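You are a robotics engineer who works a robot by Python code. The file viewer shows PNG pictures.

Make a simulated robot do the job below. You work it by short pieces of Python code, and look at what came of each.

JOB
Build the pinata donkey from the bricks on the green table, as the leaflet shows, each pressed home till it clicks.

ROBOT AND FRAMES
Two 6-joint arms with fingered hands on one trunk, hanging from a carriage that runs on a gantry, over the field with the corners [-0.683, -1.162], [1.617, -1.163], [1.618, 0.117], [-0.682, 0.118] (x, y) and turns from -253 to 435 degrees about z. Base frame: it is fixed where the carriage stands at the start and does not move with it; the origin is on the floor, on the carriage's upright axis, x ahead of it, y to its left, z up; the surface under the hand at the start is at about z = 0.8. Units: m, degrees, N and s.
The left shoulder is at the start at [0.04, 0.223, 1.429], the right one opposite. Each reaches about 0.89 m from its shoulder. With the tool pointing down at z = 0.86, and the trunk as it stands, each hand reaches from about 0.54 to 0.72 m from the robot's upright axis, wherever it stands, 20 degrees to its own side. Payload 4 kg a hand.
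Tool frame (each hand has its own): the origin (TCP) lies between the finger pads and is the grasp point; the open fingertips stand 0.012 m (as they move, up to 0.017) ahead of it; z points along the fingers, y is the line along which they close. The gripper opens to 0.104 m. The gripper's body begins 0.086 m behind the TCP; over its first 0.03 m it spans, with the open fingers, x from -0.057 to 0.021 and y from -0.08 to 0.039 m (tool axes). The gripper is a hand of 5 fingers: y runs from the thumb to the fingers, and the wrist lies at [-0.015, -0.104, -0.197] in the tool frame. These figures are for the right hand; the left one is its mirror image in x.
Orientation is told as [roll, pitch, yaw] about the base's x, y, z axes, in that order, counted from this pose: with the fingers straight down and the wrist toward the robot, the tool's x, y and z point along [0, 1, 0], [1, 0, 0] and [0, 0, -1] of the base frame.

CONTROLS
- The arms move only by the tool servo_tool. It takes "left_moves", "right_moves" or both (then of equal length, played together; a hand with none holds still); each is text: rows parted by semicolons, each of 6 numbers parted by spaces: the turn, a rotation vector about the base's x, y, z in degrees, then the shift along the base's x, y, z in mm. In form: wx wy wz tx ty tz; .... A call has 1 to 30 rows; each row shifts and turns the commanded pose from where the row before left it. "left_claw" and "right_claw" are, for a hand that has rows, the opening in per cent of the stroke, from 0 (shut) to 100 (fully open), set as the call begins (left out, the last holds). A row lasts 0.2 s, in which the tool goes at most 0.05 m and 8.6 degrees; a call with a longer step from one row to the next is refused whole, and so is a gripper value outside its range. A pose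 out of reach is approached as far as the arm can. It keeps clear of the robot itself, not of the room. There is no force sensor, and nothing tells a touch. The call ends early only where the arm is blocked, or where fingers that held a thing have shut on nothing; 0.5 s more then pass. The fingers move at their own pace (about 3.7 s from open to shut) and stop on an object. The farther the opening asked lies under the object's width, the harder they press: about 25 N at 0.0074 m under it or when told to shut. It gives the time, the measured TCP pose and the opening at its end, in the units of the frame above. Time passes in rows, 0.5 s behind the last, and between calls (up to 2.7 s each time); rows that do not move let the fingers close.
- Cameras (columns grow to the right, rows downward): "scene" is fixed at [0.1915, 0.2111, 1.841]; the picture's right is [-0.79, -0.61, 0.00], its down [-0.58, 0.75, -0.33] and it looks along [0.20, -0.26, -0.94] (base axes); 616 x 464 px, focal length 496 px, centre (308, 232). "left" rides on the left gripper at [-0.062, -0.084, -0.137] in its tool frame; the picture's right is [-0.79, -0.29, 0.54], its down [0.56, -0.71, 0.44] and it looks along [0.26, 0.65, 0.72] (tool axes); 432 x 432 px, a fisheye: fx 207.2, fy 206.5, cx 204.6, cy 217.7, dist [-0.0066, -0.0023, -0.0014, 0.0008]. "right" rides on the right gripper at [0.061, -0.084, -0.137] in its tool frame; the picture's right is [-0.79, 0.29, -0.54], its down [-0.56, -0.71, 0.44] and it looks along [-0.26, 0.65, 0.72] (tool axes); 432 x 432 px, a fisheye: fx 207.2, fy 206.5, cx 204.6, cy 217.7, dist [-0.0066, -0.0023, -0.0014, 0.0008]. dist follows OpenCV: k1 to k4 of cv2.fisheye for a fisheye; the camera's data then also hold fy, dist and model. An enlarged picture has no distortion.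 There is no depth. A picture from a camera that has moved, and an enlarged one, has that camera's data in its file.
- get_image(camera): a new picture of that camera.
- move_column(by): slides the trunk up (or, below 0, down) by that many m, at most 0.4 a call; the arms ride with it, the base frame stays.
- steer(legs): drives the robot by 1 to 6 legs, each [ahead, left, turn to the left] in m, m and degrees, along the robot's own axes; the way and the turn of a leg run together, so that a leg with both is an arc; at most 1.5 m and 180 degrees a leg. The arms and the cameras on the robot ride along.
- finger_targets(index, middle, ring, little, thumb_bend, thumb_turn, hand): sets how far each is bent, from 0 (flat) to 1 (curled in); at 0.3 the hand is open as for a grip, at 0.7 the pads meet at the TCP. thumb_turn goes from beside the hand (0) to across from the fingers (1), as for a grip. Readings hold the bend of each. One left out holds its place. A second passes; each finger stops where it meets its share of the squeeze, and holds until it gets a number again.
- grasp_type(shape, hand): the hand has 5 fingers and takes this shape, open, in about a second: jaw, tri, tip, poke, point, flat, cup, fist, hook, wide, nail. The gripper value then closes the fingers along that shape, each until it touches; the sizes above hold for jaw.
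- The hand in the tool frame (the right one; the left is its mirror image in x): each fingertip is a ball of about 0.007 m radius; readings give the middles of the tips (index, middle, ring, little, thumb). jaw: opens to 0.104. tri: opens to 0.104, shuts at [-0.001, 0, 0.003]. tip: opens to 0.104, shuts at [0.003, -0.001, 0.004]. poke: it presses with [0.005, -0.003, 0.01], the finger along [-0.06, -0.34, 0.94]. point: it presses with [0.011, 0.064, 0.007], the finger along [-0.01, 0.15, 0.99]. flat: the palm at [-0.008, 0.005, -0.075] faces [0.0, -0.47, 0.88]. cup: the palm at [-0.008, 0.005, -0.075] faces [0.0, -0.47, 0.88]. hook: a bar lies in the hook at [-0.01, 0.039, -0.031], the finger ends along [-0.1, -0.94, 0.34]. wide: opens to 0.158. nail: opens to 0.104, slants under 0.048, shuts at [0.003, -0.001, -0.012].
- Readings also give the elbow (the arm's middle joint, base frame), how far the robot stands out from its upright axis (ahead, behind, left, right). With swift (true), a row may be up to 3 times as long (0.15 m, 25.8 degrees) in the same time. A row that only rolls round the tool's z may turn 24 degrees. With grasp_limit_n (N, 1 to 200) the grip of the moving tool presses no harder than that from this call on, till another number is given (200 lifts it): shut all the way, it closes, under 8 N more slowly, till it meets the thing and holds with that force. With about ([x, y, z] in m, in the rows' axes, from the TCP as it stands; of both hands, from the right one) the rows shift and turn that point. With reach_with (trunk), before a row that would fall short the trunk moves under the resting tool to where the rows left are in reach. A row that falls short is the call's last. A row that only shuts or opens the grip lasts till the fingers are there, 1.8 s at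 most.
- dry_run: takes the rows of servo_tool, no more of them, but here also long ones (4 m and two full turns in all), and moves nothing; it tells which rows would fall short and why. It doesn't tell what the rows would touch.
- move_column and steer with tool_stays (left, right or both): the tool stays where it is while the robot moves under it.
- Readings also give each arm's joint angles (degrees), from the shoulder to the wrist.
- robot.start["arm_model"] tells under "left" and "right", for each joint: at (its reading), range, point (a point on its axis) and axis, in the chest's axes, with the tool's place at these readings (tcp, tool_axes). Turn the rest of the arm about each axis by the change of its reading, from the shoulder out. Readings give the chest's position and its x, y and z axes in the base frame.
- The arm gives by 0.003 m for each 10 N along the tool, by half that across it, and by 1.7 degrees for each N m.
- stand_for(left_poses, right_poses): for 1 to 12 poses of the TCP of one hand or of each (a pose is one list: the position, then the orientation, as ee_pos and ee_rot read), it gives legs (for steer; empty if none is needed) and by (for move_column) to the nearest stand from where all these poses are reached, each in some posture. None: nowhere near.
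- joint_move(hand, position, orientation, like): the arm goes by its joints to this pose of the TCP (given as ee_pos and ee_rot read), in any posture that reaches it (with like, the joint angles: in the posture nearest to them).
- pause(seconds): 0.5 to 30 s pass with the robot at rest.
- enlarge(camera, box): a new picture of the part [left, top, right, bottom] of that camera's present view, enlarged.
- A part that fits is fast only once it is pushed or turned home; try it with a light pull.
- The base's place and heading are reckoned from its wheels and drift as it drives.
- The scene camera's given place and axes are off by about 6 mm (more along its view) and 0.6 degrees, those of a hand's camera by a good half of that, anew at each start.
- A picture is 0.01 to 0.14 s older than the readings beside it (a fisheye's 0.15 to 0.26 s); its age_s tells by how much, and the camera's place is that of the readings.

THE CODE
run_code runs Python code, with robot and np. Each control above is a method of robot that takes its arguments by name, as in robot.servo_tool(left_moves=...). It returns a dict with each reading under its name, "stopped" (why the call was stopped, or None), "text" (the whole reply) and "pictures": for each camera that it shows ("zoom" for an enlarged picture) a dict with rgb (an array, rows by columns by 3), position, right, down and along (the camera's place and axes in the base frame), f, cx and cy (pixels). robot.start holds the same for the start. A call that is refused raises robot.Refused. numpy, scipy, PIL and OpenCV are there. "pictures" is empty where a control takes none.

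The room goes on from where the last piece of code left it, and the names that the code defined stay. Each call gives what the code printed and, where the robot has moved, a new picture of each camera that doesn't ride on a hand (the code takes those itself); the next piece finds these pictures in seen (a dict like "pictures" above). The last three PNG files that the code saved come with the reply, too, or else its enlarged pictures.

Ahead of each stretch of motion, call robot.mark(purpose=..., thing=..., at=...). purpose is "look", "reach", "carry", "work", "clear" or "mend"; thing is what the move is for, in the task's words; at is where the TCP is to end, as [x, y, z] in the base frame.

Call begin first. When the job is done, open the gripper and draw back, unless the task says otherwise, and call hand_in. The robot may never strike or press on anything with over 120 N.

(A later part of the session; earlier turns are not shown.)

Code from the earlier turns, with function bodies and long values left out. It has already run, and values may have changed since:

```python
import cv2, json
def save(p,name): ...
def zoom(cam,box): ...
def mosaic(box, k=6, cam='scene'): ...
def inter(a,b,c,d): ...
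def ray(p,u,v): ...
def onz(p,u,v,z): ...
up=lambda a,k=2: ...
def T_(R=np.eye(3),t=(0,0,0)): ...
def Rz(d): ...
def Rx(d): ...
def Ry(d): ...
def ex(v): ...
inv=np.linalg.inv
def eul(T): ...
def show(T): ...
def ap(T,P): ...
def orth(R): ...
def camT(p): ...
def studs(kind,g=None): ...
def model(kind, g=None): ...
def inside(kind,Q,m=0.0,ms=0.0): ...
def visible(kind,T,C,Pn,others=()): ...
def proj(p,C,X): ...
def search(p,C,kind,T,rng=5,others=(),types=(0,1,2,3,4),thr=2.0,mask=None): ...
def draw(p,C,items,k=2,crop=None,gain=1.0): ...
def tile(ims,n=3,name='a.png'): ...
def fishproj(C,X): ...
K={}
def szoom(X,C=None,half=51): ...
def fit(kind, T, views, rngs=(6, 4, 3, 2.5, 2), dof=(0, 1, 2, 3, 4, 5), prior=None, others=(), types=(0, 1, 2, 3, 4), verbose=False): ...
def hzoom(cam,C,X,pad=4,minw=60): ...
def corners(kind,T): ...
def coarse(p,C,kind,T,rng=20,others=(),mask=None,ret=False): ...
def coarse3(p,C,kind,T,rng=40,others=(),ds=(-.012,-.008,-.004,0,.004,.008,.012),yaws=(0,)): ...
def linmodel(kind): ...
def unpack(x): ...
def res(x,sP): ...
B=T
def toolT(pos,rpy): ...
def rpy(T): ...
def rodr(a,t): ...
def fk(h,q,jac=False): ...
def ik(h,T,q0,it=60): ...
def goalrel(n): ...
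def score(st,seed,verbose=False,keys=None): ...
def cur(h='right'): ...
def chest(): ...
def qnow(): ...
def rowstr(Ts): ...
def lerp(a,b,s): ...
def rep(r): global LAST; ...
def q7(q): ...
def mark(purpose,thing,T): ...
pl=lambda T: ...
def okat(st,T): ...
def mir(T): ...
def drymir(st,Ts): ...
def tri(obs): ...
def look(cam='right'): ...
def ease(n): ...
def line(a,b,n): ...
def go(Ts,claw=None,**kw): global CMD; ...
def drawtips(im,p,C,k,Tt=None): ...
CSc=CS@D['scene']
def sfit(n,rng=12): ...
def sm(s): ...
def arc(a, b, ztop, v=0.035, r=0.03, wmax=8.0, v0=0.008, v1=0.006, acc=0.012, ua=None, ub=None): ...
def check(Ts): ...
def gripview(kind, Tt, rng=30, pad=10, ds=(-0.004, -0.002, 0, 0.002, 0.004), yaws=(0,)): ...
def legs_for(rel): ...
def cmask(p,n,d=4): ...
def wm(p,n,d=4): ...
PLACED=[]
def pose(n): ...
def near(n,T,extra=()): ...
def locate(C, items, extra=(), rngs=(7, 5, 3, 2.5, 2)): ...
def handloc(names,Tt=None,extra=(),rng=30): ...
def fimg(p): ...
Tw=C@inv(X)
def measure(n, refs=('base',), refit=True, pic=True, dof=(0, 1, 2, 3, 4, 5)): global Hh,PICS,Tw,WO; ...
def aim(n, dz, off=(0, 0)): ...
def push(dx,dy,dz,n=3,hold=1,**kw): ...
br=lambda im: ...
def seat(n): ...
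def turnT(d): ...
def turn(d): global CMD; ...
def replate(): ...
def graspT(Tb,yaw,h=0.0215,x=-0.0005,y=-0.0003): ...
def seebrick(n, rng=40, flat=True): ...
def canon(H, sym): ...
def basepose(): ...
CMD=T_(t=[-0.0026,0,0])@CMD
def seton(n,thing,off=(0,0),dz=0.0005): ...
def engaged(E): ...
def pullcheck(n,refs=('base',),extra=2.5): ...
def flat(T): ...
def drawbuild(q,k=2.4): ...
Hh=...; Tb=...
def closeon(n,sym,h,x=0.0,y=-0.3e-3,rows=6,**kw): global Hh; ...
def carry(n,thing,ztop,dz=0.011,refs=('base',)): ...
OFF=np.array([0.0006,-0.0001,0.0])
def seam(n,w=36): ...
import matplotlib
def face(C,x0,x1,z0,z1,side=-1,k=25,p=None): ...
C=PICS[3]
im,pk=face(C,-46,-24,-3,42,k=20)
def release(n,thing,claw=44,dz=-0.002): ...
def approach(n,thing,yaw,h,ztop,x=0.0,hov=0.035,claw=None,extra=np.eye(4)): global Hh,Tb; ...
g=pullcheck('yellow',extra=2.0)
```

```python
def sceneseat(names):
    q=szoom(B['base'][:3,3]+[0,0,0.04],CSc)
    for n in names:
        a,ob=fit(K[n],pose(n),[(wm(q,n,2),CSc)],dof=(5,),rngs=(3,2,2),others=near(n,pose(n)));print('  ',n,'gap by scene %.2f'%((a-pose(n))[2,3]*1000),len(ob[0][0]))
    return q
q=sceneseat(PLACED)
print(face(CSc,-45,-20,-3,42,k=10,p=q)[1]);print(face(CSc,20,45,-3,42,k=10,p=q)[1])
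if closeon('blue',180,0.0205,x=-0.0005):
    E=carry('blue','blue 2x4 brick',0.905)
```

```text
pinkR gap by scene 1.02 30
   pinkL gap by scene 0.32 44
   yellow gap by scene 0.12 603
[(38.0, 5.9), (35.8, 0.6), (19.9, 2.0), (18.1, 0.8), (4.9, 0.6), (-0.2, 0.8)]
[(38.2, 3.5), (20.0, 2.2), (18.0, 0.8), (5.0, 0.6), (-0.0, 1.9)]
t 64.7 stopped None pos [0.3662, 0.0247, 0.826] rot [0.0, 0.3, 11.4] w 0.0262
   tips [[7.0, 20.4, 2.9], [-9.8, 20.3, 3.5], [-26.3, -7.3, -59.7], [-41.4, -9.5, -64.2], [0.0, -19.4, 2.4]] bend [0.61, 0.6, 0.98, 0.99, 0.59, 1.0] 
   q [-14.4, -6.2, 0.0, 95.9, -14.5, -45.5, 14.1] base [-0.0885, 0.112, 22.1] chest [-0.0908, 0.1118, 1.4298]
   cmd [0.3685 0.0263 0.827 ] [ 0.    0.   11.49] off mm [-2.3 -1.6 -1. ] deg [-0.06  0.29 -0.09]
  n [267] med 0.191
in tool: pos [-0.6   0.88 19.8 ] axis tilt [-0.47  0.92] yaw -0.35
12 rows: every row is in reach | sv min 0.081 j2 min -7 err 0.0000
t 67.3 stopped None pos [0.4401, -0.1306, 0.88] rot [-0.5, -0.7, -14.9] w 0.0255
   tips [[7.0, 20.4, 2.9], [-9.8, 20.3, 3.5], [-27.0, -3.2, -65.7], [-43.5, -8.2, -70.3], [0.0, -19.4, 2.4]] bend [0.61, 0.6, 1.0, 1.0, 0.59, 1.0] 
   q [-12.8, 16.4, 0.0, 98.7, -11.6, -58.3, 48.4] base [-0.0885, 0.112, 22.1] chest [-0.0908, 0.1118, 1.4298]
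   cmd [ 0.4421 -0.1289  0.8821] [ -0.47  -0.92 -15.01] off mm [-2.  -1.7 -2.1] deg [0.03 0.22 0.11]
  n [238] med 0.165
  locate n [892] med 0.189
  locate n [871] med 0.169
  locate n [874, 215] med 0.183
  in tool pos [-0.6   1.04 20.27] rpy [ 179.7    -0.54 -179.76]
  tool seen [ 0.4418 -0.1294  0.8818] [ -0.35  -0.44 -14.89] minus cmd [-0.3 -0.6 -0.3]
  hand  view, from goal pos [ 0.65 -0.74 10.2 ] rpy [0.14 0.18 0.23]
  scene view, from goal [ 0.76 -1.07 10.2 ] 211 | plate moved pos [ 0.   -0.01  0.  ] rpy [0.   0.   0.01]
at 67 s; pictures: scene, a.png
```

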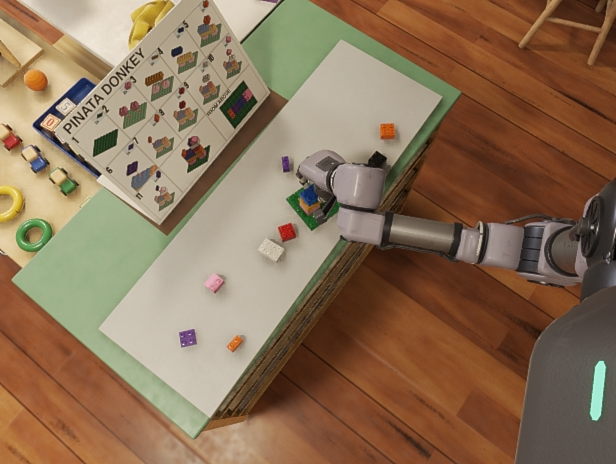

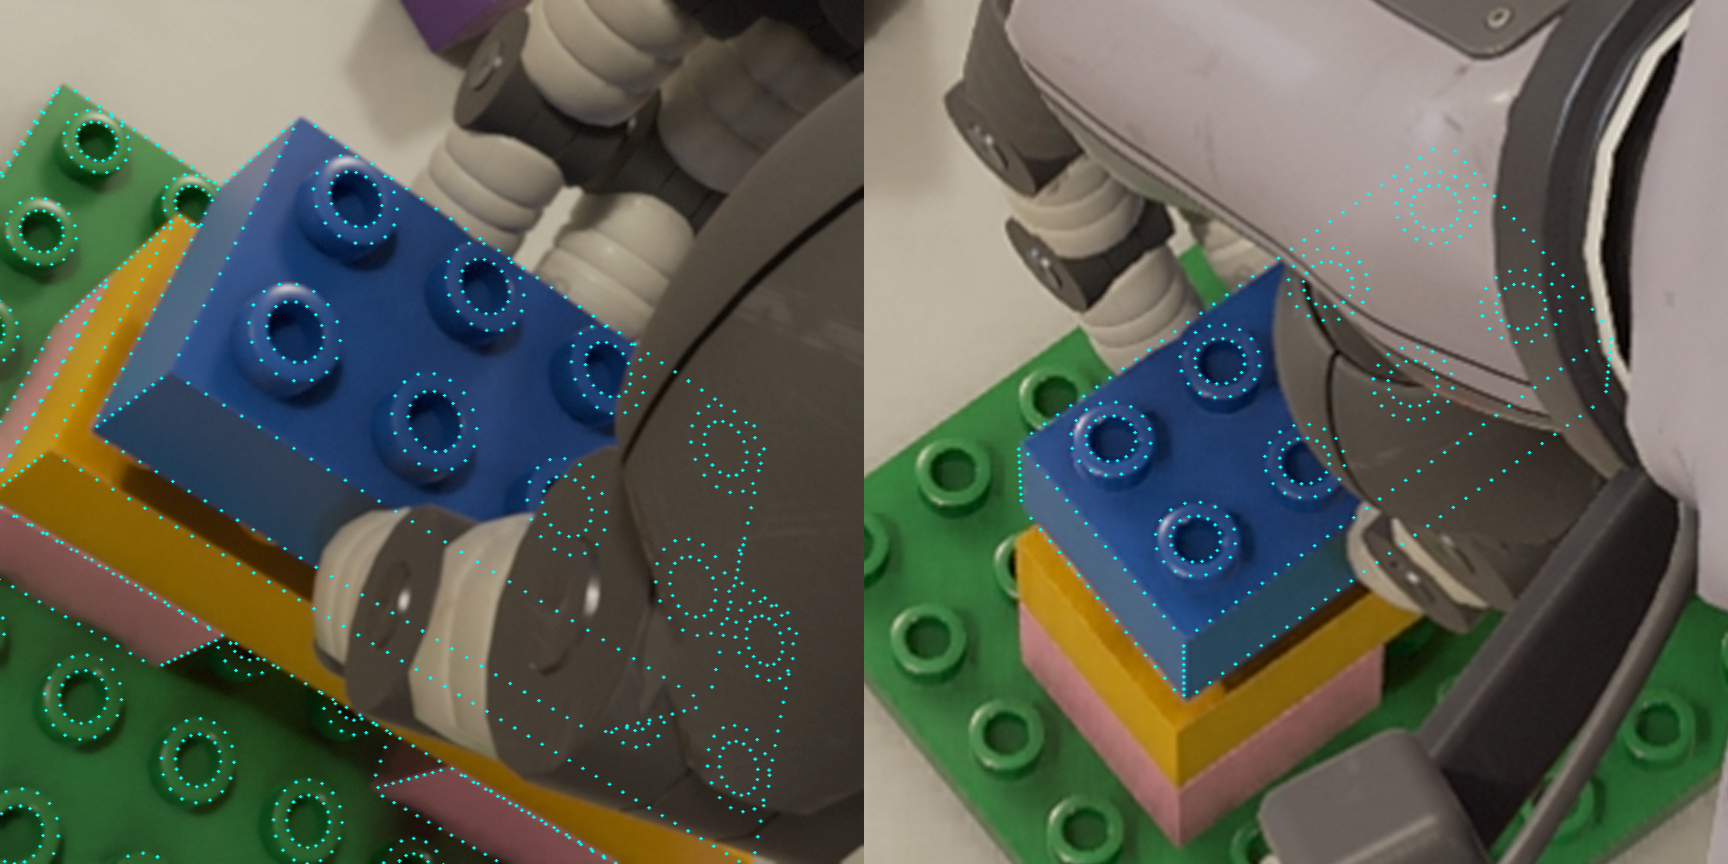

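```python
seton('blue','blue 2x4 brick',off=(0,0.0002))
E=measure('blue')
if engaged(E):
    push(0,-0.5,-15,n=5,hold=2);Hh=T_(t=[0,-0.001,-0.002])@Hh;WO=T_(t=[0.002,0,0.011]);E=measure('blue');seat('blue');WO=np.eye(4)
    im,pk=face(PICS[3],-46,-32,-3,61,k=13);print(pk)
```

```text
t 68.4 stopped None pos [0.4416, -0.1287, 0.8743] rot [-0.6, -0.7, -15.3] w 0.0254
   tips [[7.0, 20.4, 2.9], [-9.8, 20.3, 3.5], [-27.0, -3.2, -65.7], [-43.5, -8.2, -70.3], [-0.8, -21.2, 1.4]] bend [0.61, 0.61, 1.0, 1.0, 0.59, 1.0] 
   q [-12.1, 15.6, 0.0, 96.8, -12.7, -57.1, 48.9] base [-0.0886, 0.112, 22.1] chest [-0.091, 0.1116, 1.4299]
   cmd [ 0.4434 -0.1285  0.8724] [ -0.65  -0.78 -15.23] off mm [-1.8 -0.2  1.9] deg [ 0.07  0.07 -0.07]
  n [238] med 0.147
  locate n [896] med 0.19
  locate n [871] med 0.17
  locate n [870, 231] med 0.172
  in tool pos [-0.88  0.51 19.62] rpy [179.27  -0.24 179.95]
  tool seen [ 0.4434 -0.1287  0.8744] [ -0.52  -0.57 -15.3 ] minus cmd [ 0.1 -0.3  2. ]
  hand  view, from goal pos [-0.09  0.1   3.51] rpy [-0.16 -0.28  0.11]
  scene view, from goal [-0.1  -0.07  3.51] 206 | plate moved pos [-0.07 -0.2   0.  ] rpy [ 0.    0.   -0.08]
t 69.9 stopped None pos [0.4438, -0.1287, 0.8668] rot [-0.5, -1.1, -15.3] w 0.0271
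   tips [[7.3, 17.8, 3.0], [-9.8, 17.6, 1.2], [-27.0, -3.2, -65.7], [-42.7, -7.0, -70.4], [-0.5, -23.4, 3.4]] bend [0.63, 0.64, 1.0, 1.0, 0.57, 1.0] 
   q [-11.8, 15.2, 0.0, 95.1, -13.4, -55.5, 49.2] base [-0.0885, 0.112, 22.1] chest [-0.0904, 0.1112, 1.4299]
   cmd [ 0.4429 -0.1283  0.8574] [ -0.65  -0.78 -15.23] off mm [ 0.9 -0.4  9.4] deg [ 0.06 -0.34 -0.06]
  n [224] med 0.156
  locate n [892] med 0.202
  locate n [862] med 0.184
  locate n [860, 222] med 0.197
  in tool pos [-1.35 -1.53 16.7 ] rpy [ 179.11   -0.31 -180.  ]
  tool seen [ 0.4458 -0.1291  0.8677] [ -0.44  -0.89 -15.23] minus cmd [ 2.9 -0.8 10.2]
  hand  view, from goal pos [ 0.1   0.52 -0.38] rpy [-0.01 -0.12  0.12]
  scene view, from goal [ 0.08  0.24 -0.38] 201 | plate moved pos [-0.04 -0.18  0.  ] rpy [ 0.    0.   -0.07]
  seat: gap 0.21 mm | with tilt pos [ 0.11 -0.13  0.27] rpy [-0.68 -0.53  0.  ]
[(58.77, 1.0), (58.08, 3.2), (57.54, 5.6), (38.92, 15.9), (38.23, 7.0), (19.69, 10.7), (18.85, 6.6), (3.38, 1.0), (2.0, 1.5), (0.15, 2.0), (-0.85, 1.0)]
at 70 s; pictures: scene, a.png
```

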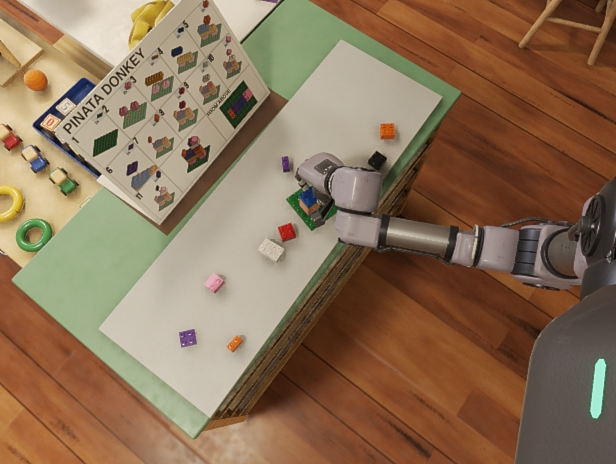

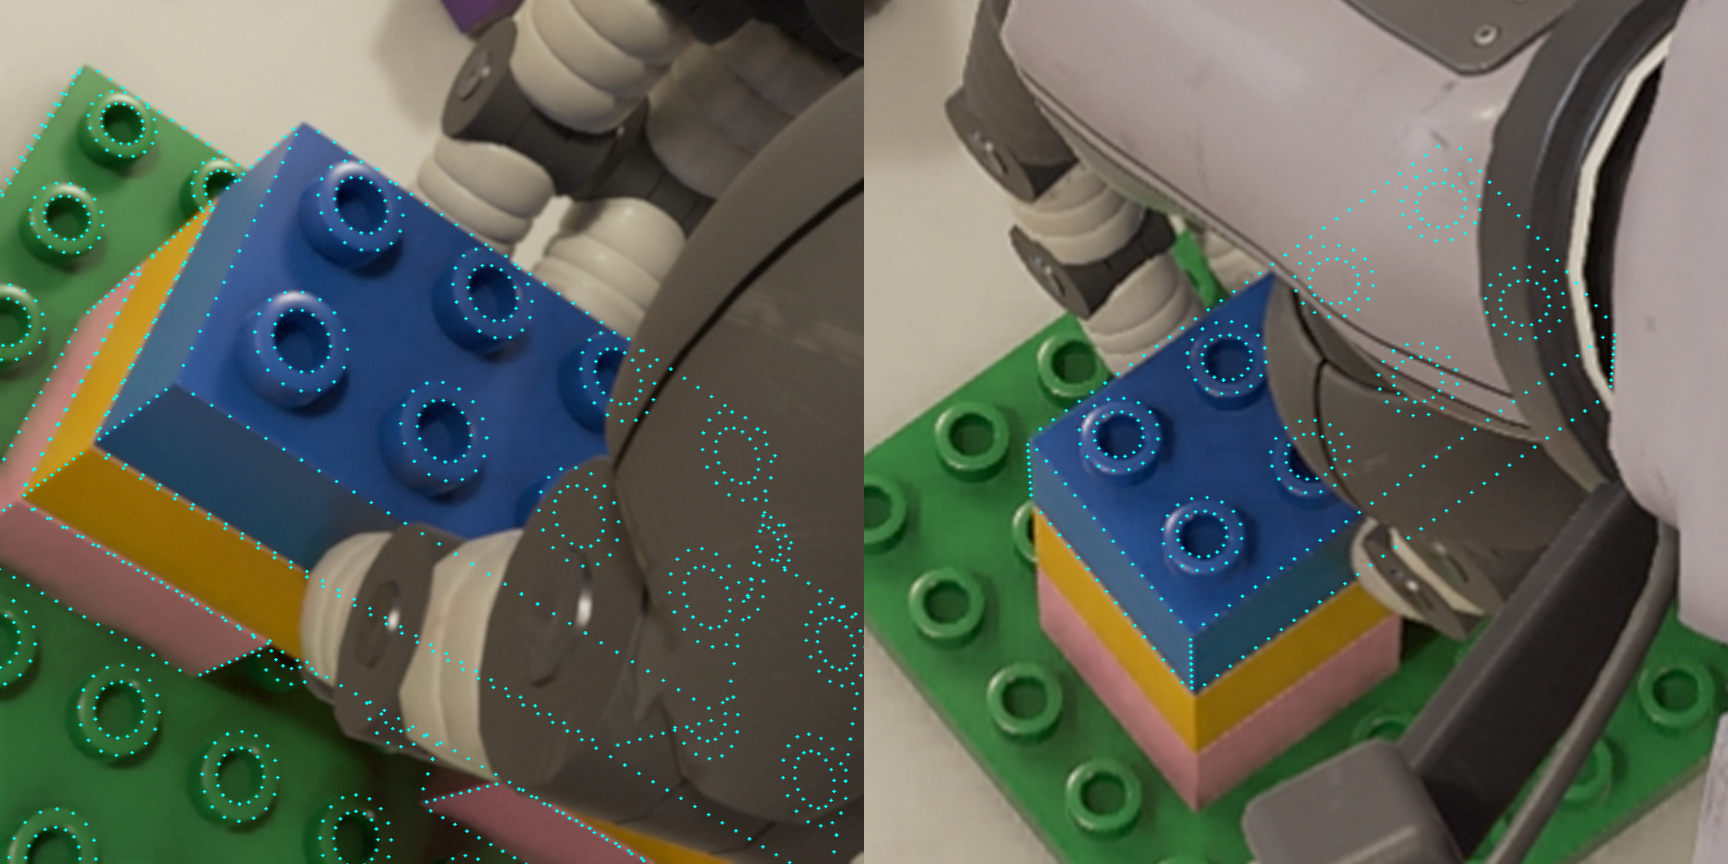

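```python
def pullcheck(n,refs=('base',),extra=2.0,dy=1.0):
    global Hh
    d=(Tw-CMD)[2,3]*1000
    push(0,dy,d+extra,n=3,hold=1)
    E=measure(n,refs,pic=False);g=seat(n);print('   plate lifted by about %.1f mm'%((CMD-Tw)[2,3]*1000));return g
g=pullcheck('blue',extra=2.5)
if g<0.0006:
    release('blue','blue 2x4 brick')
    T3,k_,_=sfit('orange');print(k_,(T3-B['orange'])[:3,3])
    approach('orange','orange 2x2 brick',90,0.0205,0.91,x=-0.0005)
```

```text
t 71.1 stopped None pos [0.4419, -0.129, 0.8691] rot [-0.6, -0.9, -15.3] w 0.0248
   tips [[6.7, 18.5, 2.7], [-9.8, 19.4, 3.3], [-27.0, -3.2, -65.7], [-42.7, -7.0, -70.4], [-1.4, -21.5, 2.6]] bend [0.62, 0.62, 1.0, 1.0, 0.58, 1.0] 
   q [-12.1, 15.4, 0.0, 95.9, -13.0, -56.3, 49.1] base [-0.0885, 0.112, 22.1] chest [-0.0907, 0.1118, 1.4297]
   cmd [ 0.4438 -0.1286  0.8702] [ -0.65  -0.78 -15.23] off mm [-1.9 -0.4 -1.1] deg [ 0.02 -0.13 -0.07]
  n [236] med 0.14
  locate n [883] med 0.18
  locate n [852] med 0.162
  locate n [852, 230] med 0.17
  in tool pos [-1.1  -0.42 18.38] rpy [179.33  -0.38 179.91]
  tool seen [ 0.4446 -0.1291  0.8695] [ -0.49  -0.68 -15.34] minus cmd [ 0.8 -0.5 -0.7]
  hand  view, from goal pos [ 0.1   0.43 -0.21] rpy [ 0.01 -0.11  0.1 ]
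  scene view, from goal [ 0.07  0.2  -0.21] 201 | plate moved pos [-0.03 -1.34  0.  ] rpy [0.   0.   0.04]
  seat: gap 0.29 mm | with tilt pos [ 0.07 -0.08  0.32] rpy [-0.41 -0.36  0.  ]
   plate lifted by about 0.7 mm
t 72.2 stopped None pos [0.4425, -0.1297, 0.867] rot [-0.6, -0.7, -15.3] w 0.0438
   tips [[7.9, 27.8, 4.5], [-10.7, 28.2, 3.1], [-26.8, -5.8, -63.0], [-42.2, -8.5, -67.6], [0.1, -30.9, 2.1]] bend [0.54, 0.55, 1.0, 1.0, 0.54, 1.0] 
   q [-12.0, 15.4, 0.0, 95.5, -12.9, -56.1, 49.1] base [-0.0885, 0.112, 22.1] chest [-0.0908, 0.1118, 1.4298]
   cmd [ 0.4438 -0.1286  0.8682] [ -0.65  -0.78 -15.23] off mm [-1.3 -1.1 -1.2] deg [ 0.07  0.07 -0.07]
248 [ 0.0001 -0.0001  0.    ]
13 rows: every row is in reach | sv min 0.070 j2 min 16 err 0.0000
t 74.8 stopped None pos [0.4143, -0.3756, 0.8594] rot [0.0, 0.1, -51.3] w 0.0446
   tips [[8.4, 30.3, 3.8], [-9.4, 29.6, 3.9], [-26.4, -6.4, -55.7], [-41.7, -10.2, -62.2], [0.0, -31.4, 2.9]] bend [0.52, 0.53, 0.95, 0.96, 0.52, 1.0] 
   q [-24.2, 42.7, 0.0, 84.0, 1.7, -55.0, 92.3] base [-0.0885, 0.112, 22.1] chest [-0.0909, 0.1118, 1.4298]
   cmd [ 0.4167 -0.3744  0.8619] [  0.     0.   -51.23] off mm [-2.4 -1.2 -2.5] deg [ 0.08  0.06 -0.07]
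  n [1168] med 0.156
plate moved pos [-0.05 -1.48  0.  ] rpy [0.   0.   0.05] now pos [ 438.04 -145.01  806.42] rpy [   0.     0.  -105.3]
  n [226] med 0.194
orange seen pos [ 418.01 -375.83  805.65] rpy [   0.27   -0.23 -141.42] | expected pos [ 416.1  -374.46  806.42] rpy [   0.      0.   -141.23]
t 76.1 stopped None pos [0.4169, -0.3762, 0.8238] rot [0.0, 0.1, -51.3] w 0.0446
   tips [[8.4, 30.3, 3.8], [-9.4, 29.6, 3.9], [-26.4, -6.4, -55.7], [-41.7, -10.2, -62.2], [0.0, -31.4, 2.9]] bend [0.52, 0.53, 0.95, 0.96, 0.52, 1.0] 
   q [-18.6, 37.4, 0.0, 74.5, -2.2, -49.8, 89.2] base [-0.0885, 0.112, 22.1] chest [-0.0908, 0.1118, 1.4298]
   cmd [ 0.4186 -0.3758  0.8261] [  0.     0.   -51.42] off mm [-1.7 -0.4 -2.3] deg [0.08 0.06 0.12]
  n [184] med 0.196
in tool: pos [-0.42 -0.69 18.36] axis tilt [ 0.3  -0.11] yaw -0.21
at 76 s; pictures: scene, a.png
```

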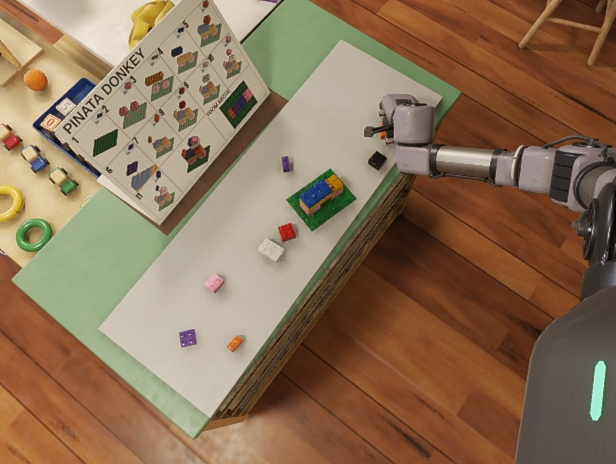

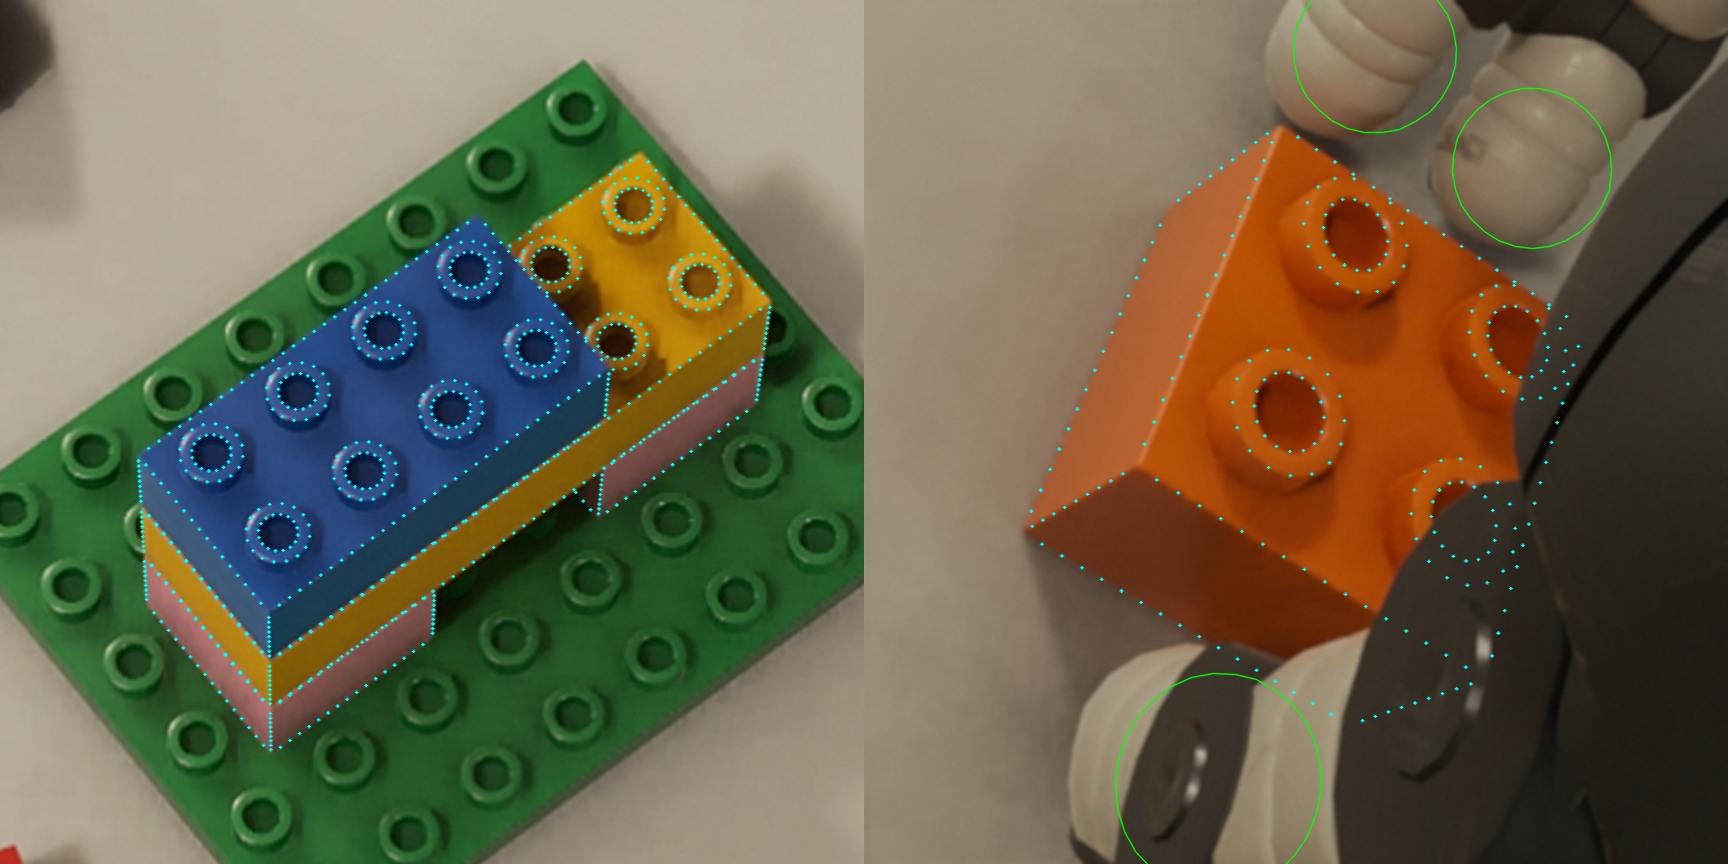

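```python
def carry(n,thing,ztop,dz=0.011,dx=0.0,refs=('base',)):
    Tgt=T_(t=-OFF)@B['base']@goalrel(n)@inv(Hh);Hov=T_(t=B['base'][:3,:3]@[dx,0,dz])@Tgt
    Ts=arc(CMD,Hov,ztop,v=0.04,r=0.025)+[Hov]*2
    if check(Ts):
        mark('carry',thing,Tgt);go(Ts);return measure(n,refs)
sceneseat(['yellow','blue'])
OFF=np.array([0.0,-0.0004,-0.0002])
if closeon('orange',90,0.0188,x=-0.0005):
    E=carry('orange','orange 2x2 brick',0.91,dx=0.003)
```

```text
yellow gap by scene 0.38 302
   blue gap by scene 0.10 421
t 77.8 stopped None pos [0.4169, -0.3763, 0.824] rot [0.0, 0.1, -51.3] w 0.0215
   tips [[7.2, 17.3, 4.3], [-9.4, 17.9, 2.8], [-25.4, -6.9, -60.4], [-42.4, -8.6, -66.7], [-0.5, -23.2, 2.7]] bend [0.62, 0.62, 0.99, 1.0, 0.58, 1.0] 
   q [-18.7, 37.4, 0.0, 74.5, -2.3, -49.8, 89.2] base [-0.0885, 0.112, 22.1] chest [-0.0908, 0.1118, 1.4298]
   cmd [ 0.4186 -0.3758  0.8261] [  0.     0.   -51.42] off mm [-1.7 -0.5 -2.1] deg [0.08 0.06 0.12]
  n [174] med 0.22
in tool: pos [-1.07 -1.52 17.83] axis tilt [1.48 0.5 ] yaw 1.67
13 rows: every row is in reach | sv min 0.071 j2 min 25 err 0.0000
t 80.6 stopped None pos [0.4293, -0.1778, 0.88] rot [1.5, -0.1, -17.2] w 0.0213
   tips [[7.1, 18.6, 4.2], [-9.4, 17.9, 2.8], [-27.1, -4.2, -65.1], [-42.7, -7.6, -69.5], [-0.4, -22.5, 3.0]] bend [0.61, 0.62, 1.0, 1.0, 0.58, 1.0] 
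   q [-18.9, 25.2, 0.0, 100.0, -5.5, -54.7, 56.0] base [-0.0885, 0.112, 22.1] chest [-0.0908, 0.1118, 1.4298]
   cmd [ 0.4303 -0.1782  0.8804] [  1.48  -0.5  -16.98] off mm [-1.   0.4 -0.4] deg [ 0.14  0.38 -0.22]
  n [151] med 0.228
  locate n [810] med 0.183
  locate n [739] med 0.151
  locate n [741, 11] med 0.149
  in tool pos [-0.65 -1.15 18.14] rpy [179.42   1.77 179.78]
  tool seen [ 0.4295 -0.1782  0.8798] [  1.75   0.25 -17.1 ] minus cmd [-0.8  0.  -0.6]
  hand  view, from goal pos [ 2.31 -0.73 10.32] rpy [-0.83 -0.03 -1.58]
  scene view, from goal [ 2.07 -1.07 10.32] 138 | plate moved pos [-0.07  0.01  0.  ] rpy [ 0.  0. -0.]
at 81 s; pictures: scene, a.png
```

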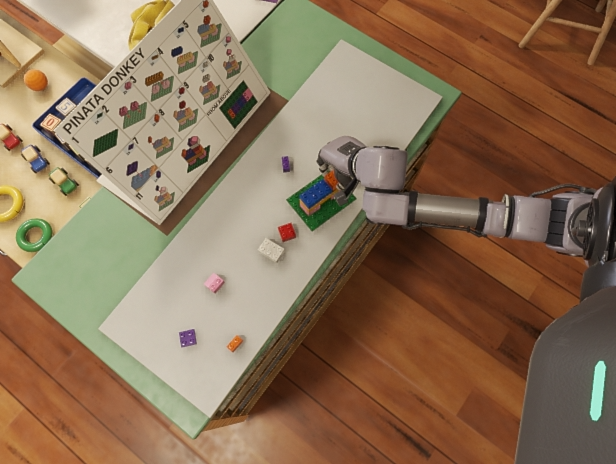

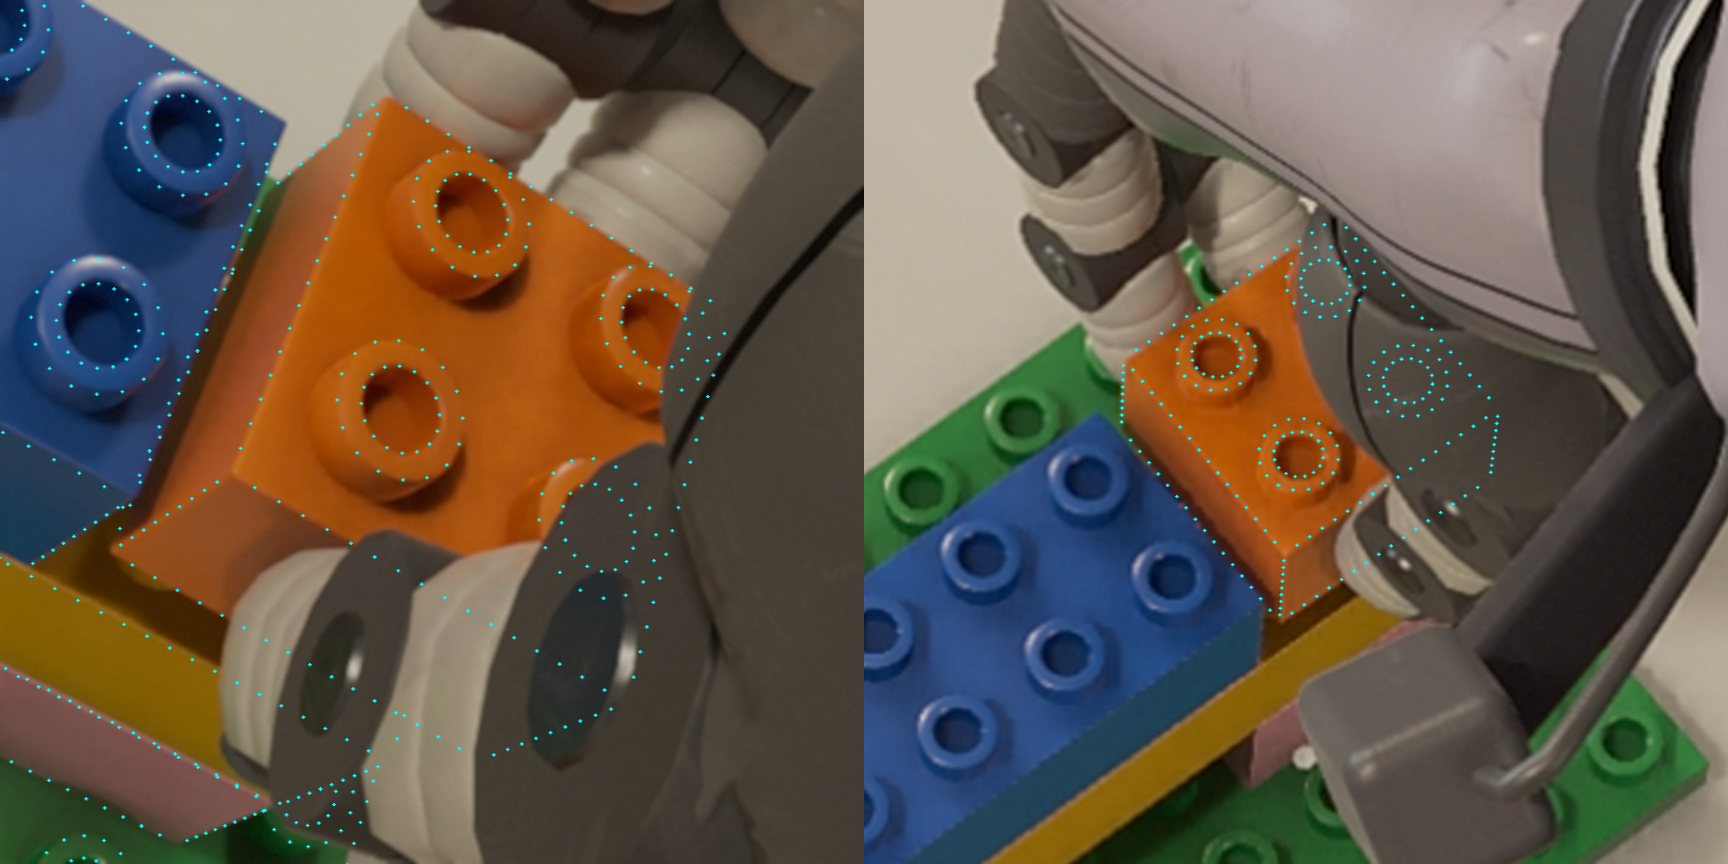

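```python
def press(n,refs,d=15,dy=-0.5):
    global Hh,WO
    push(0,dy,-d,n=5,hold=2);Hh=T_(t=[0,-0.001,-0.002])@Hh;WO=T_(t=[0.002,0,(d-4.5)/1000])
    try: E=measure(n,refs);g=seat(n)
    finally: WO=np.eye(4)
    return g
refs=('base','blue')
E=measure('orange',refs,pic=False)
seton('orange','orange 2x2 brick',off=(0.0001,0.0001))
E=measure('orange',refs)
if engaged(E): g=press('orange',refs,14)
```

```text
n [152] med 0.218
  locate n [811] med 0.188
  locate n [739, 379] med 0.193
  locate n [738, 378, 3, 108] med 0.208
  in tool pos [-0.6  -1.27 17.96] rpy [179.44   1.75 179.8 ]
  tool seen [ 0.4292 -0.1778  0.8798] [  1.51  -0.11 -17.14] minus cmd [-1.1  0.4 -0.6]
  hand  view, from goal pos [ 2.05 -1.1  10.48] rpy [-0.45 -0.24 -1.64]
  scene view, from goal [ 2.15 -0.99 10.48] 135 | plate moved pos [-0.02 -0.03  0.  ] rpy [0.   0.   0.01]
t 81.6 stopped None pos [0.4304, -0.1776, 0.8732] rot [1.5, -0.7, -15.3] w 0.0215
   tips [[7.1, 18.6, 4.2], [-9.4, 17.9, 2.8], [-27.1, -4.2, -65.1], [-42.7, -7.6, -69.5], [-0.4, -22.5, 3.0]] bend [0.61, 0.62, 1.0, 1.0, 0.58, 1.0] 
   q [-18.7, 24.9, 0.0, 98.4, -5.4, -51.9, 54.4] base [-0.0886, 0.112, 22.1] chest [-0.0908, 0.1116, 1.4299]
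   cmd [ 0.4319 -0.1766  0.8704] [  1.71  -0.94 -15.34] off mm [-1.5 -1.   2.8] deg [-0.14  0.29  0.04]
  n [143] med 0.209
  locate n [802] med 0.168
  locate n [728, 374] med 0.204
  locate n [729, 376, 1, 111] med 0.202
  in tool pos [-0.69 -1.31 17.8 ] rpy [179.15   1.79 179.74]
  tool seen [ 0.4313 -0.1771  0.8734] [  1.63  -0.65 -15.35] minus cmd [-0.6 -0.4  3. ]
  hand  view, from goal pos [0.87 0.87 4.27] rpy [-0.19 -0.17  0.22]
  scene view, from goal [0.85 1.17 4.27] 131 | plate moved pos [-0.07  0.03  0.  ] rpy [ 0.  0. -0.]
at 82 s; pictures: scene, a.png
```

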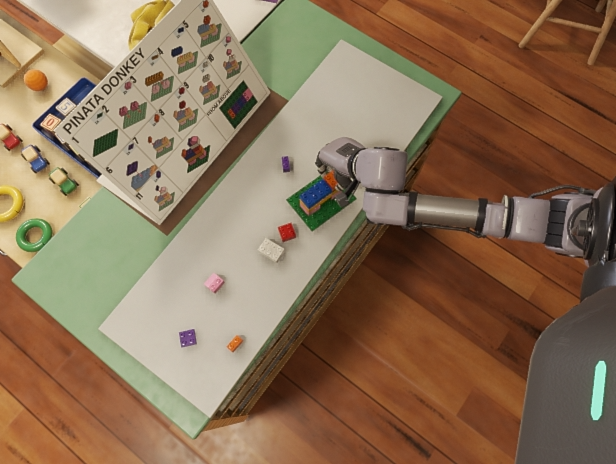

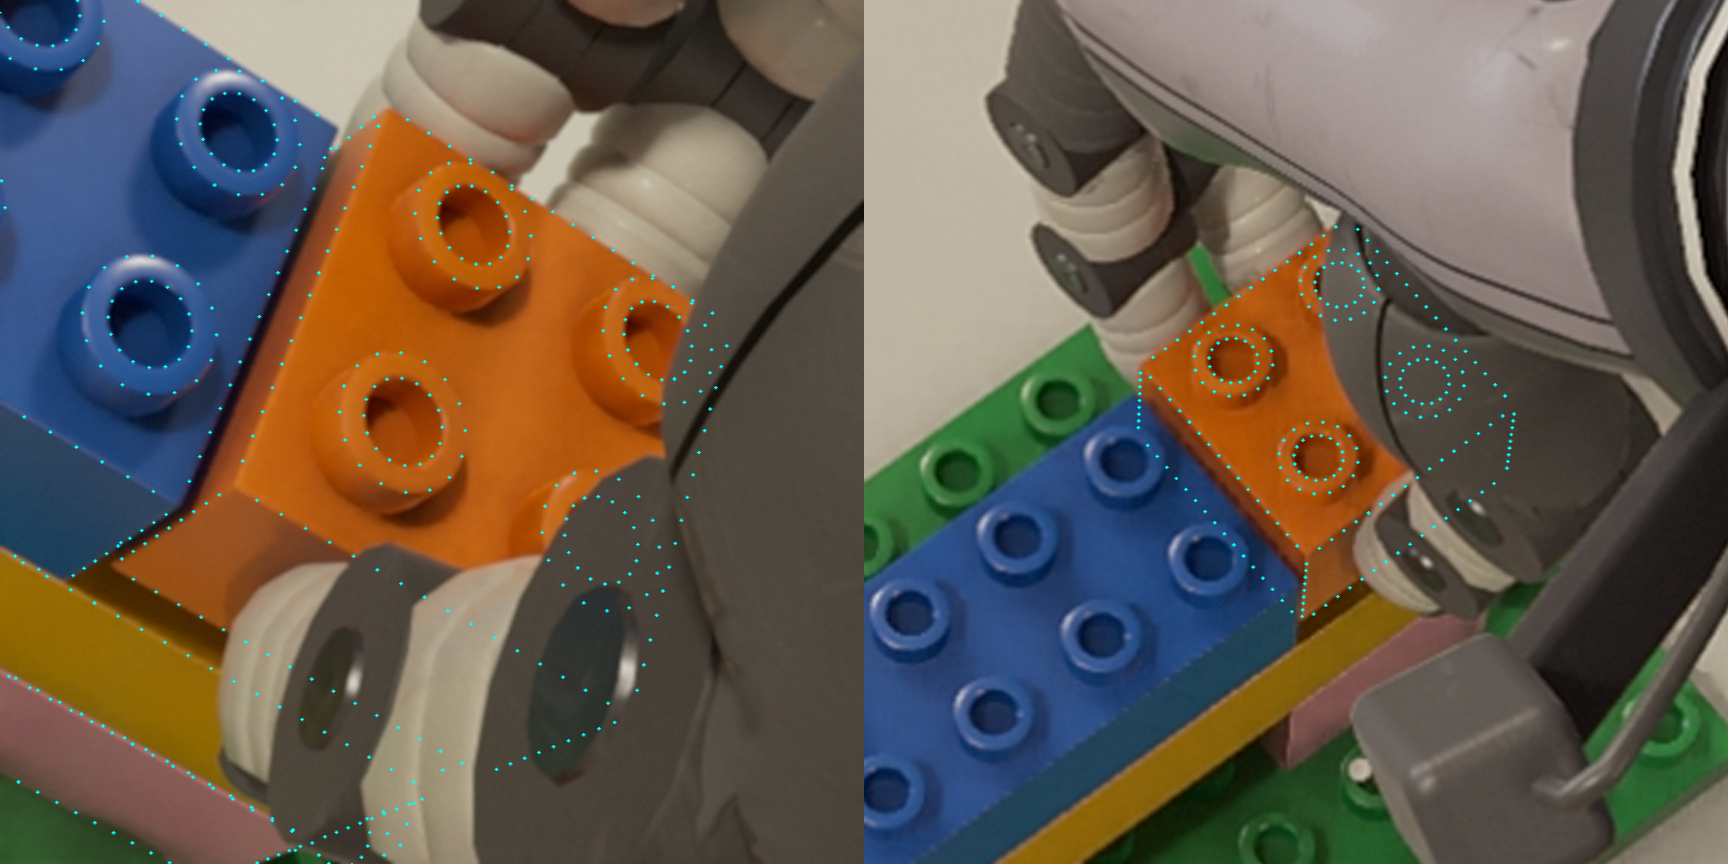

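```python
def nudge(dx,dy,up=3.6):
    Rb=B['base'][:3,:3];f=lambda x,y,z:T_(t=Rb@np.array([x,y,z])/1000)@CMD
    go([f(dx*.3,dy*.3,up),f(dx,dy,up),f(dx,dy,up-0.5),f(dx,dy,up/2),f(dx,dy,0),f(dx,dy,0)])
nudge(-0.85,-0.9)
E=measure('orange',refs)
if engaged(E): g=press('orange',refs,14)
```

```text
t 82.9 stopped None pos [0.4294, -0.1757, 0.8717] rot [1.5, -0.6, -15.3] w 0.0215
   tips [[7.1, 18.6, 4.2], [-9.4, 17.9, 2.8], [-27.1, -4.2, -65.1], [-42.7, -7.6, -69.5], [-0.4, -22.5, 3.0]] bend [0.61, 0.62, 1.0, 1.0, 0.58, 1.0] 
   q [-18.7, 24.6, 0.0, 98.3, -5.6, -51.8, 54.4] base [-0.0886, 0.112, 22.1] chest [-0.0908, 0.1116, 1.4299]
   cmd [ 0.4312 -0.1756  0.8704] [  1.71  -0.94 -15.34] off mm [-1.8 -0.1  1.3] deg [-0.11  0.39  0.04]
  n [139] med 0.168
  locate n [795] med 0.178
  locate n [726, 349] med 0.184
  locate n [728, 365, 1, 105] med 0.206
  in tool pos [-0.6  -1.32 17.68] rpy [179.24   2.12 179.88]
  tool seen [ 0.4306 -0.1759  0.8725] [  1.65  -0.68 -15.34] minus cmd [-0.6 -0.3  2.1]
  hand  view, from goal pos [-0.17 -0.14  3.45] rpy [-0.08 -0.48  0.08]
  scene view, from goal [-0.36 -0.08  3.45] 129 | plate moved pos [0.38 0.01 0.  ] rpy [ 0.    0.   -0.01]
t 84.4 stopped None pos [0.4303, -0.1777, 0.8653] rot [1.7, -0.9, -15.3] w 0.0236
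   tips [[6.5, 16.2, 4.6], [-10.3, 16.1, 2.8], [-27.1, -4.2, -65.1], [-42.7, -7.6, -69.5], [0.9, -24.2, 3.4]] bend [0.64, 0.65, 1.0, 1.0, 0.57, 1.0] 
   q [-18.2, 23.9, 0.0, 96.7, -6.2, -50.5, 54.1] base [-0.0886, 0.112, 22.1] chest [-0.0905, 0.1111, 1.4299]
   cmd [ 0.4307 -0.1754  0.8564] [  1.71  -0.94 -15.34] off mm [-0.4 -2.3  8.9] deg [0.   0.05 0.04]
  n [129] med 0.126
  locate n [795] med 0.186
  locate n [733, 345] med 0.221
  locate n [733, 346, 4, 112] med 0.225
  in tool pos [-0.96 -3.2  14.77] rpy [179.27   1.61 180.  ]
  tool seen [ 0.4327 -0.1761  0.8661] [  1.66  -0.96 -15.22] minus cmd [ 1.9 -0.6  9.7]
  hand  view, from goal pos [-0.07  0.07 -0.01] rpy [0.23 0.06 0.09]
  scene view, from goal [-0.07  0.14 -0.01] 126 | plate moved pos [0.38 0.02 0.  ] rpy [0. 0. 0.]
  seat: gap -0.05 mm | with tilt pos [0.04 0.03 0.02] rpy [ 0.17 -0.21 -0.  ]
at 84 s; pictures: scene, a.png
```

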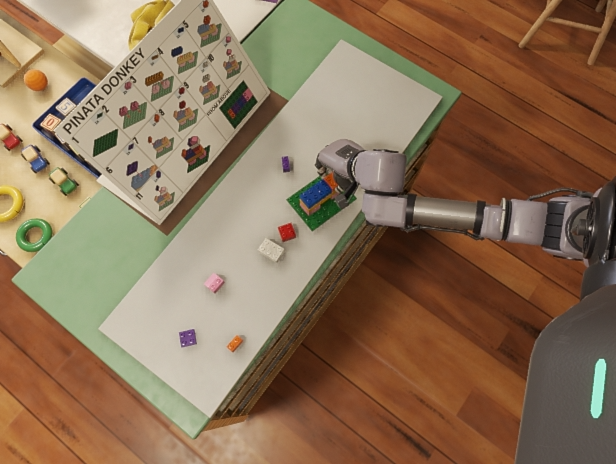

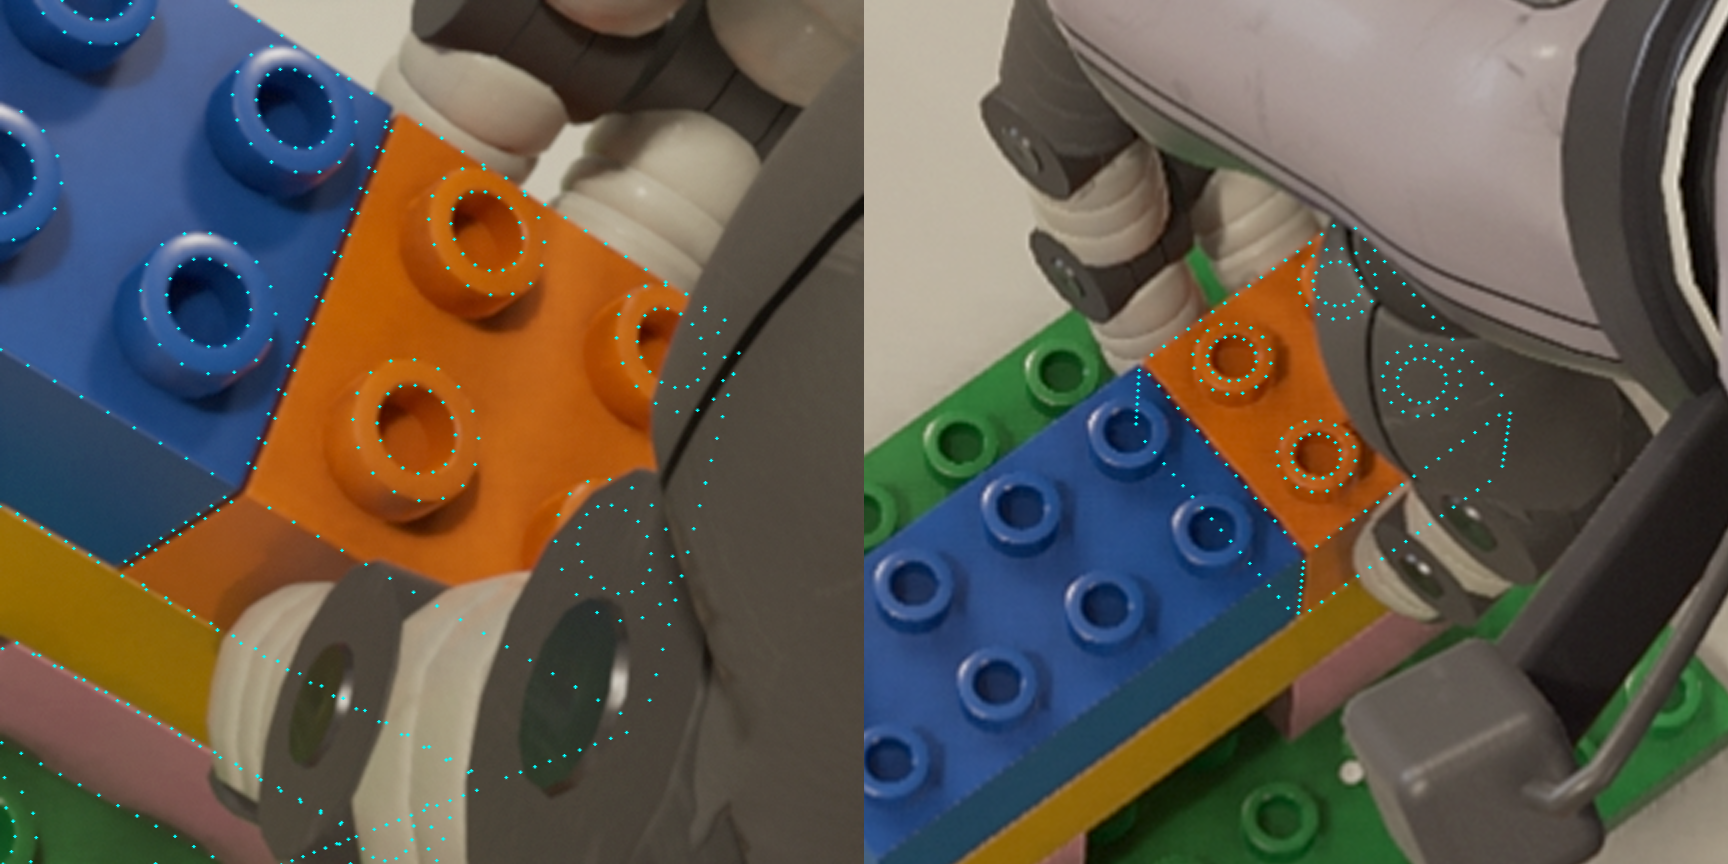

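```python
g=pullcheck('orange',refs,extra=2.5,dy=1.3)
if g<0.0005:
    release('orange','orange 2x2 brick',claw=42)
    T3,k_,_=sfit('saddle');print(k_,(T3-B['saddle'])[:3,3])
    Gp=graspT(B['saddle'],180,h=0.0148);Hov=T_(t=[0,0,0.06])@Gp;Pre=inv(turnT(9))@Hov;print(Pre[:3,3],rpy(Pre))
    Ts=arc(CMD,Pre,0.912,v=0.045,v1=0.02,r=0.025)
    if check(Ts):
        mark('reach','purple 2x2 plate',Gp);go(Ts);turn(9)
        q=replate();Tb,im=seebrick('saddle');tile([drawbuild(q),im],2)
```

```text
t 85.7 stopped None pos [0.4301, -0.1763, 0.8676] rot [1.5, -0.6, -15.4] w 0.0221
   tips [[6.4, 17.3, 4.2], [-10.1, 16.9, 1.5], [-27.1, -4.2, -65.1], [-42.7, -7.6, -69.5], [0.9, -24.2, 3.4]] bend [0.63, 0.64, 1.0, 1.0, 0.57, 1.0] 
   q [-18.4, 24.2, 0.0, 97.4, -6.0, -51.2, 54.4] base [-0.0885, 0.112, 22.1] chest [-0.0908, 0.1118, 1.4297]
   cmd [ 0.432  -0.1758  0.8686] [  1.71  -0.94 -15.34] off mm [-1.9 -0.5 -1. ] deg [-0.11  0.39 -0.06]
  n [134] med 0.143
  locate n [791] med 0.189
  locate n [728, 349] med 0.195
  locate n [728, 353, 5, 103] med 0.218
  in tool pos [-0.74 -2.4  16.5 ] rpy [ 179.56    1.52 -179.83]
  tool seen [ 0.432  -0.1762  0.8677] [  1.66  -0.75 -15.03] minus cmd [-0.  -0.4 -1. ]
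  hand  view, from goal pos [-0.03  0.22 -0.19] rpy [0.31 0.14 0.11]
  scene view, from goal [-0.08  0.36 -0.19] 125 | plate moved pos [-0.01 -0.95  0.  ] rpy [ 0.    0.   -0.41]
  seat: gap -0.05 mm | with tilt pos [0.03 0.02 0.02] rpy [ 0.12 -0.18 -0.  ]
   plate lifted by about 1.0 mm
t 86.8 stopped None pos [0.4297, -0.1767, 0.8647] rot [1.5, -0.5, -15.4] w 0.0419
   tips [[8.1, 27.9, 4.5], [-10.0, 28.2, 3.9], [-28.3, -5.6, -61.1], [-42.7, -8.4, -66.8], [-0.4, -31.1, 2.7]] bend [0.54, 0.54, 0.99, 1.0, 0.56, 1.0] 
   q [-18.3, 24.1, 0.0, 97.0, -6.0, -50.9, 54.2] base [-0.0885, 0.112, 22.1] chest [-0.0908, 0.1118, 1.4298]
   cmd [ 0.432  -0.1758  0.8666] [  1.71  -0.94 -15.34] off mm [-2.3 -0.9 -1.9] deg [-0.09  0.48 -0.06]
221 [0.0001 0.     0.    ]
[0.4898 0.1777 0.8812] [ 0.      0.     41.4167]
12 rows: every row is in reach | sv min 0.089 j2 min -10 err 0.0000
t 89.6 stopped None pos [0.488, 0.1755, 0.8803] rot [-0.3, 0.5, 41.6] w 0.0447
   tips [[8.6, 30.0, 3.4], [-10.3, 28.9, 4.8], [-25.9, -8.2, -55.4], [-42.3, -10.1, -62.2], [0.2, -30.3, 3.1]] bend [0.52, 0.53, 0.95, 0.96, 0.51, 1.0] 
   q [14.7, -10.2, 0.0, 77.2, 1.9, -57.4, -20.5] base [-0.0885, 0.112, 22.1] chest [-0.0908, 0.1118, 1.4298]
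   cmd [0.4898 0.1777 0.8812] [ 0.    0.   41.42] off mm [-1.8 -2.2 -0.9] deg [-0.56  0.18  0.18]
t 90.9 stopped None pos [0.4701, 0.2665, 0.8804] rot [-0.2, 0.3, 50.7] w 0.0447
   tips [[8.6, 30.0, 3.4], [-10.3, 28.9, 4.8], [-25.9, -8.2, -55.4], [-42.3, -10.1, -62.2], [0.2, -30.3, 3.1]] bend [0.52, 0.53, 0.95, 0.96, 0.51, 1.0] 
   q [14.6, -10.2, 0.0, 77.4, 2.0, -57.3, -20.4] base [-0.0887, 0.1096, 31.0] chest [-0.0908, 0.1118, 1.4298]
   cmd [0.4726 0.2668 0.8812] [ 0.      0.     50.3167] off [-2.5 -0.3 -0.8]
  n [1128] med 0.152
plate moved pos [ 0.13 -1.13  0.  ] rpy [ 0.    0.   -0.25] now pos [ 436.92 -144.83  806.42] rpy [   0.      0.   -105.55]
  n [189] med 0.235
saddle seen pos [472.02 268.02 805.88] rpy [  -0.39    0.65 -129.88] | expected pos [472.51 267.2  806.42] rpy [   0.      0.   -129.58]
at 91 s; pictures: scene, a.png
```

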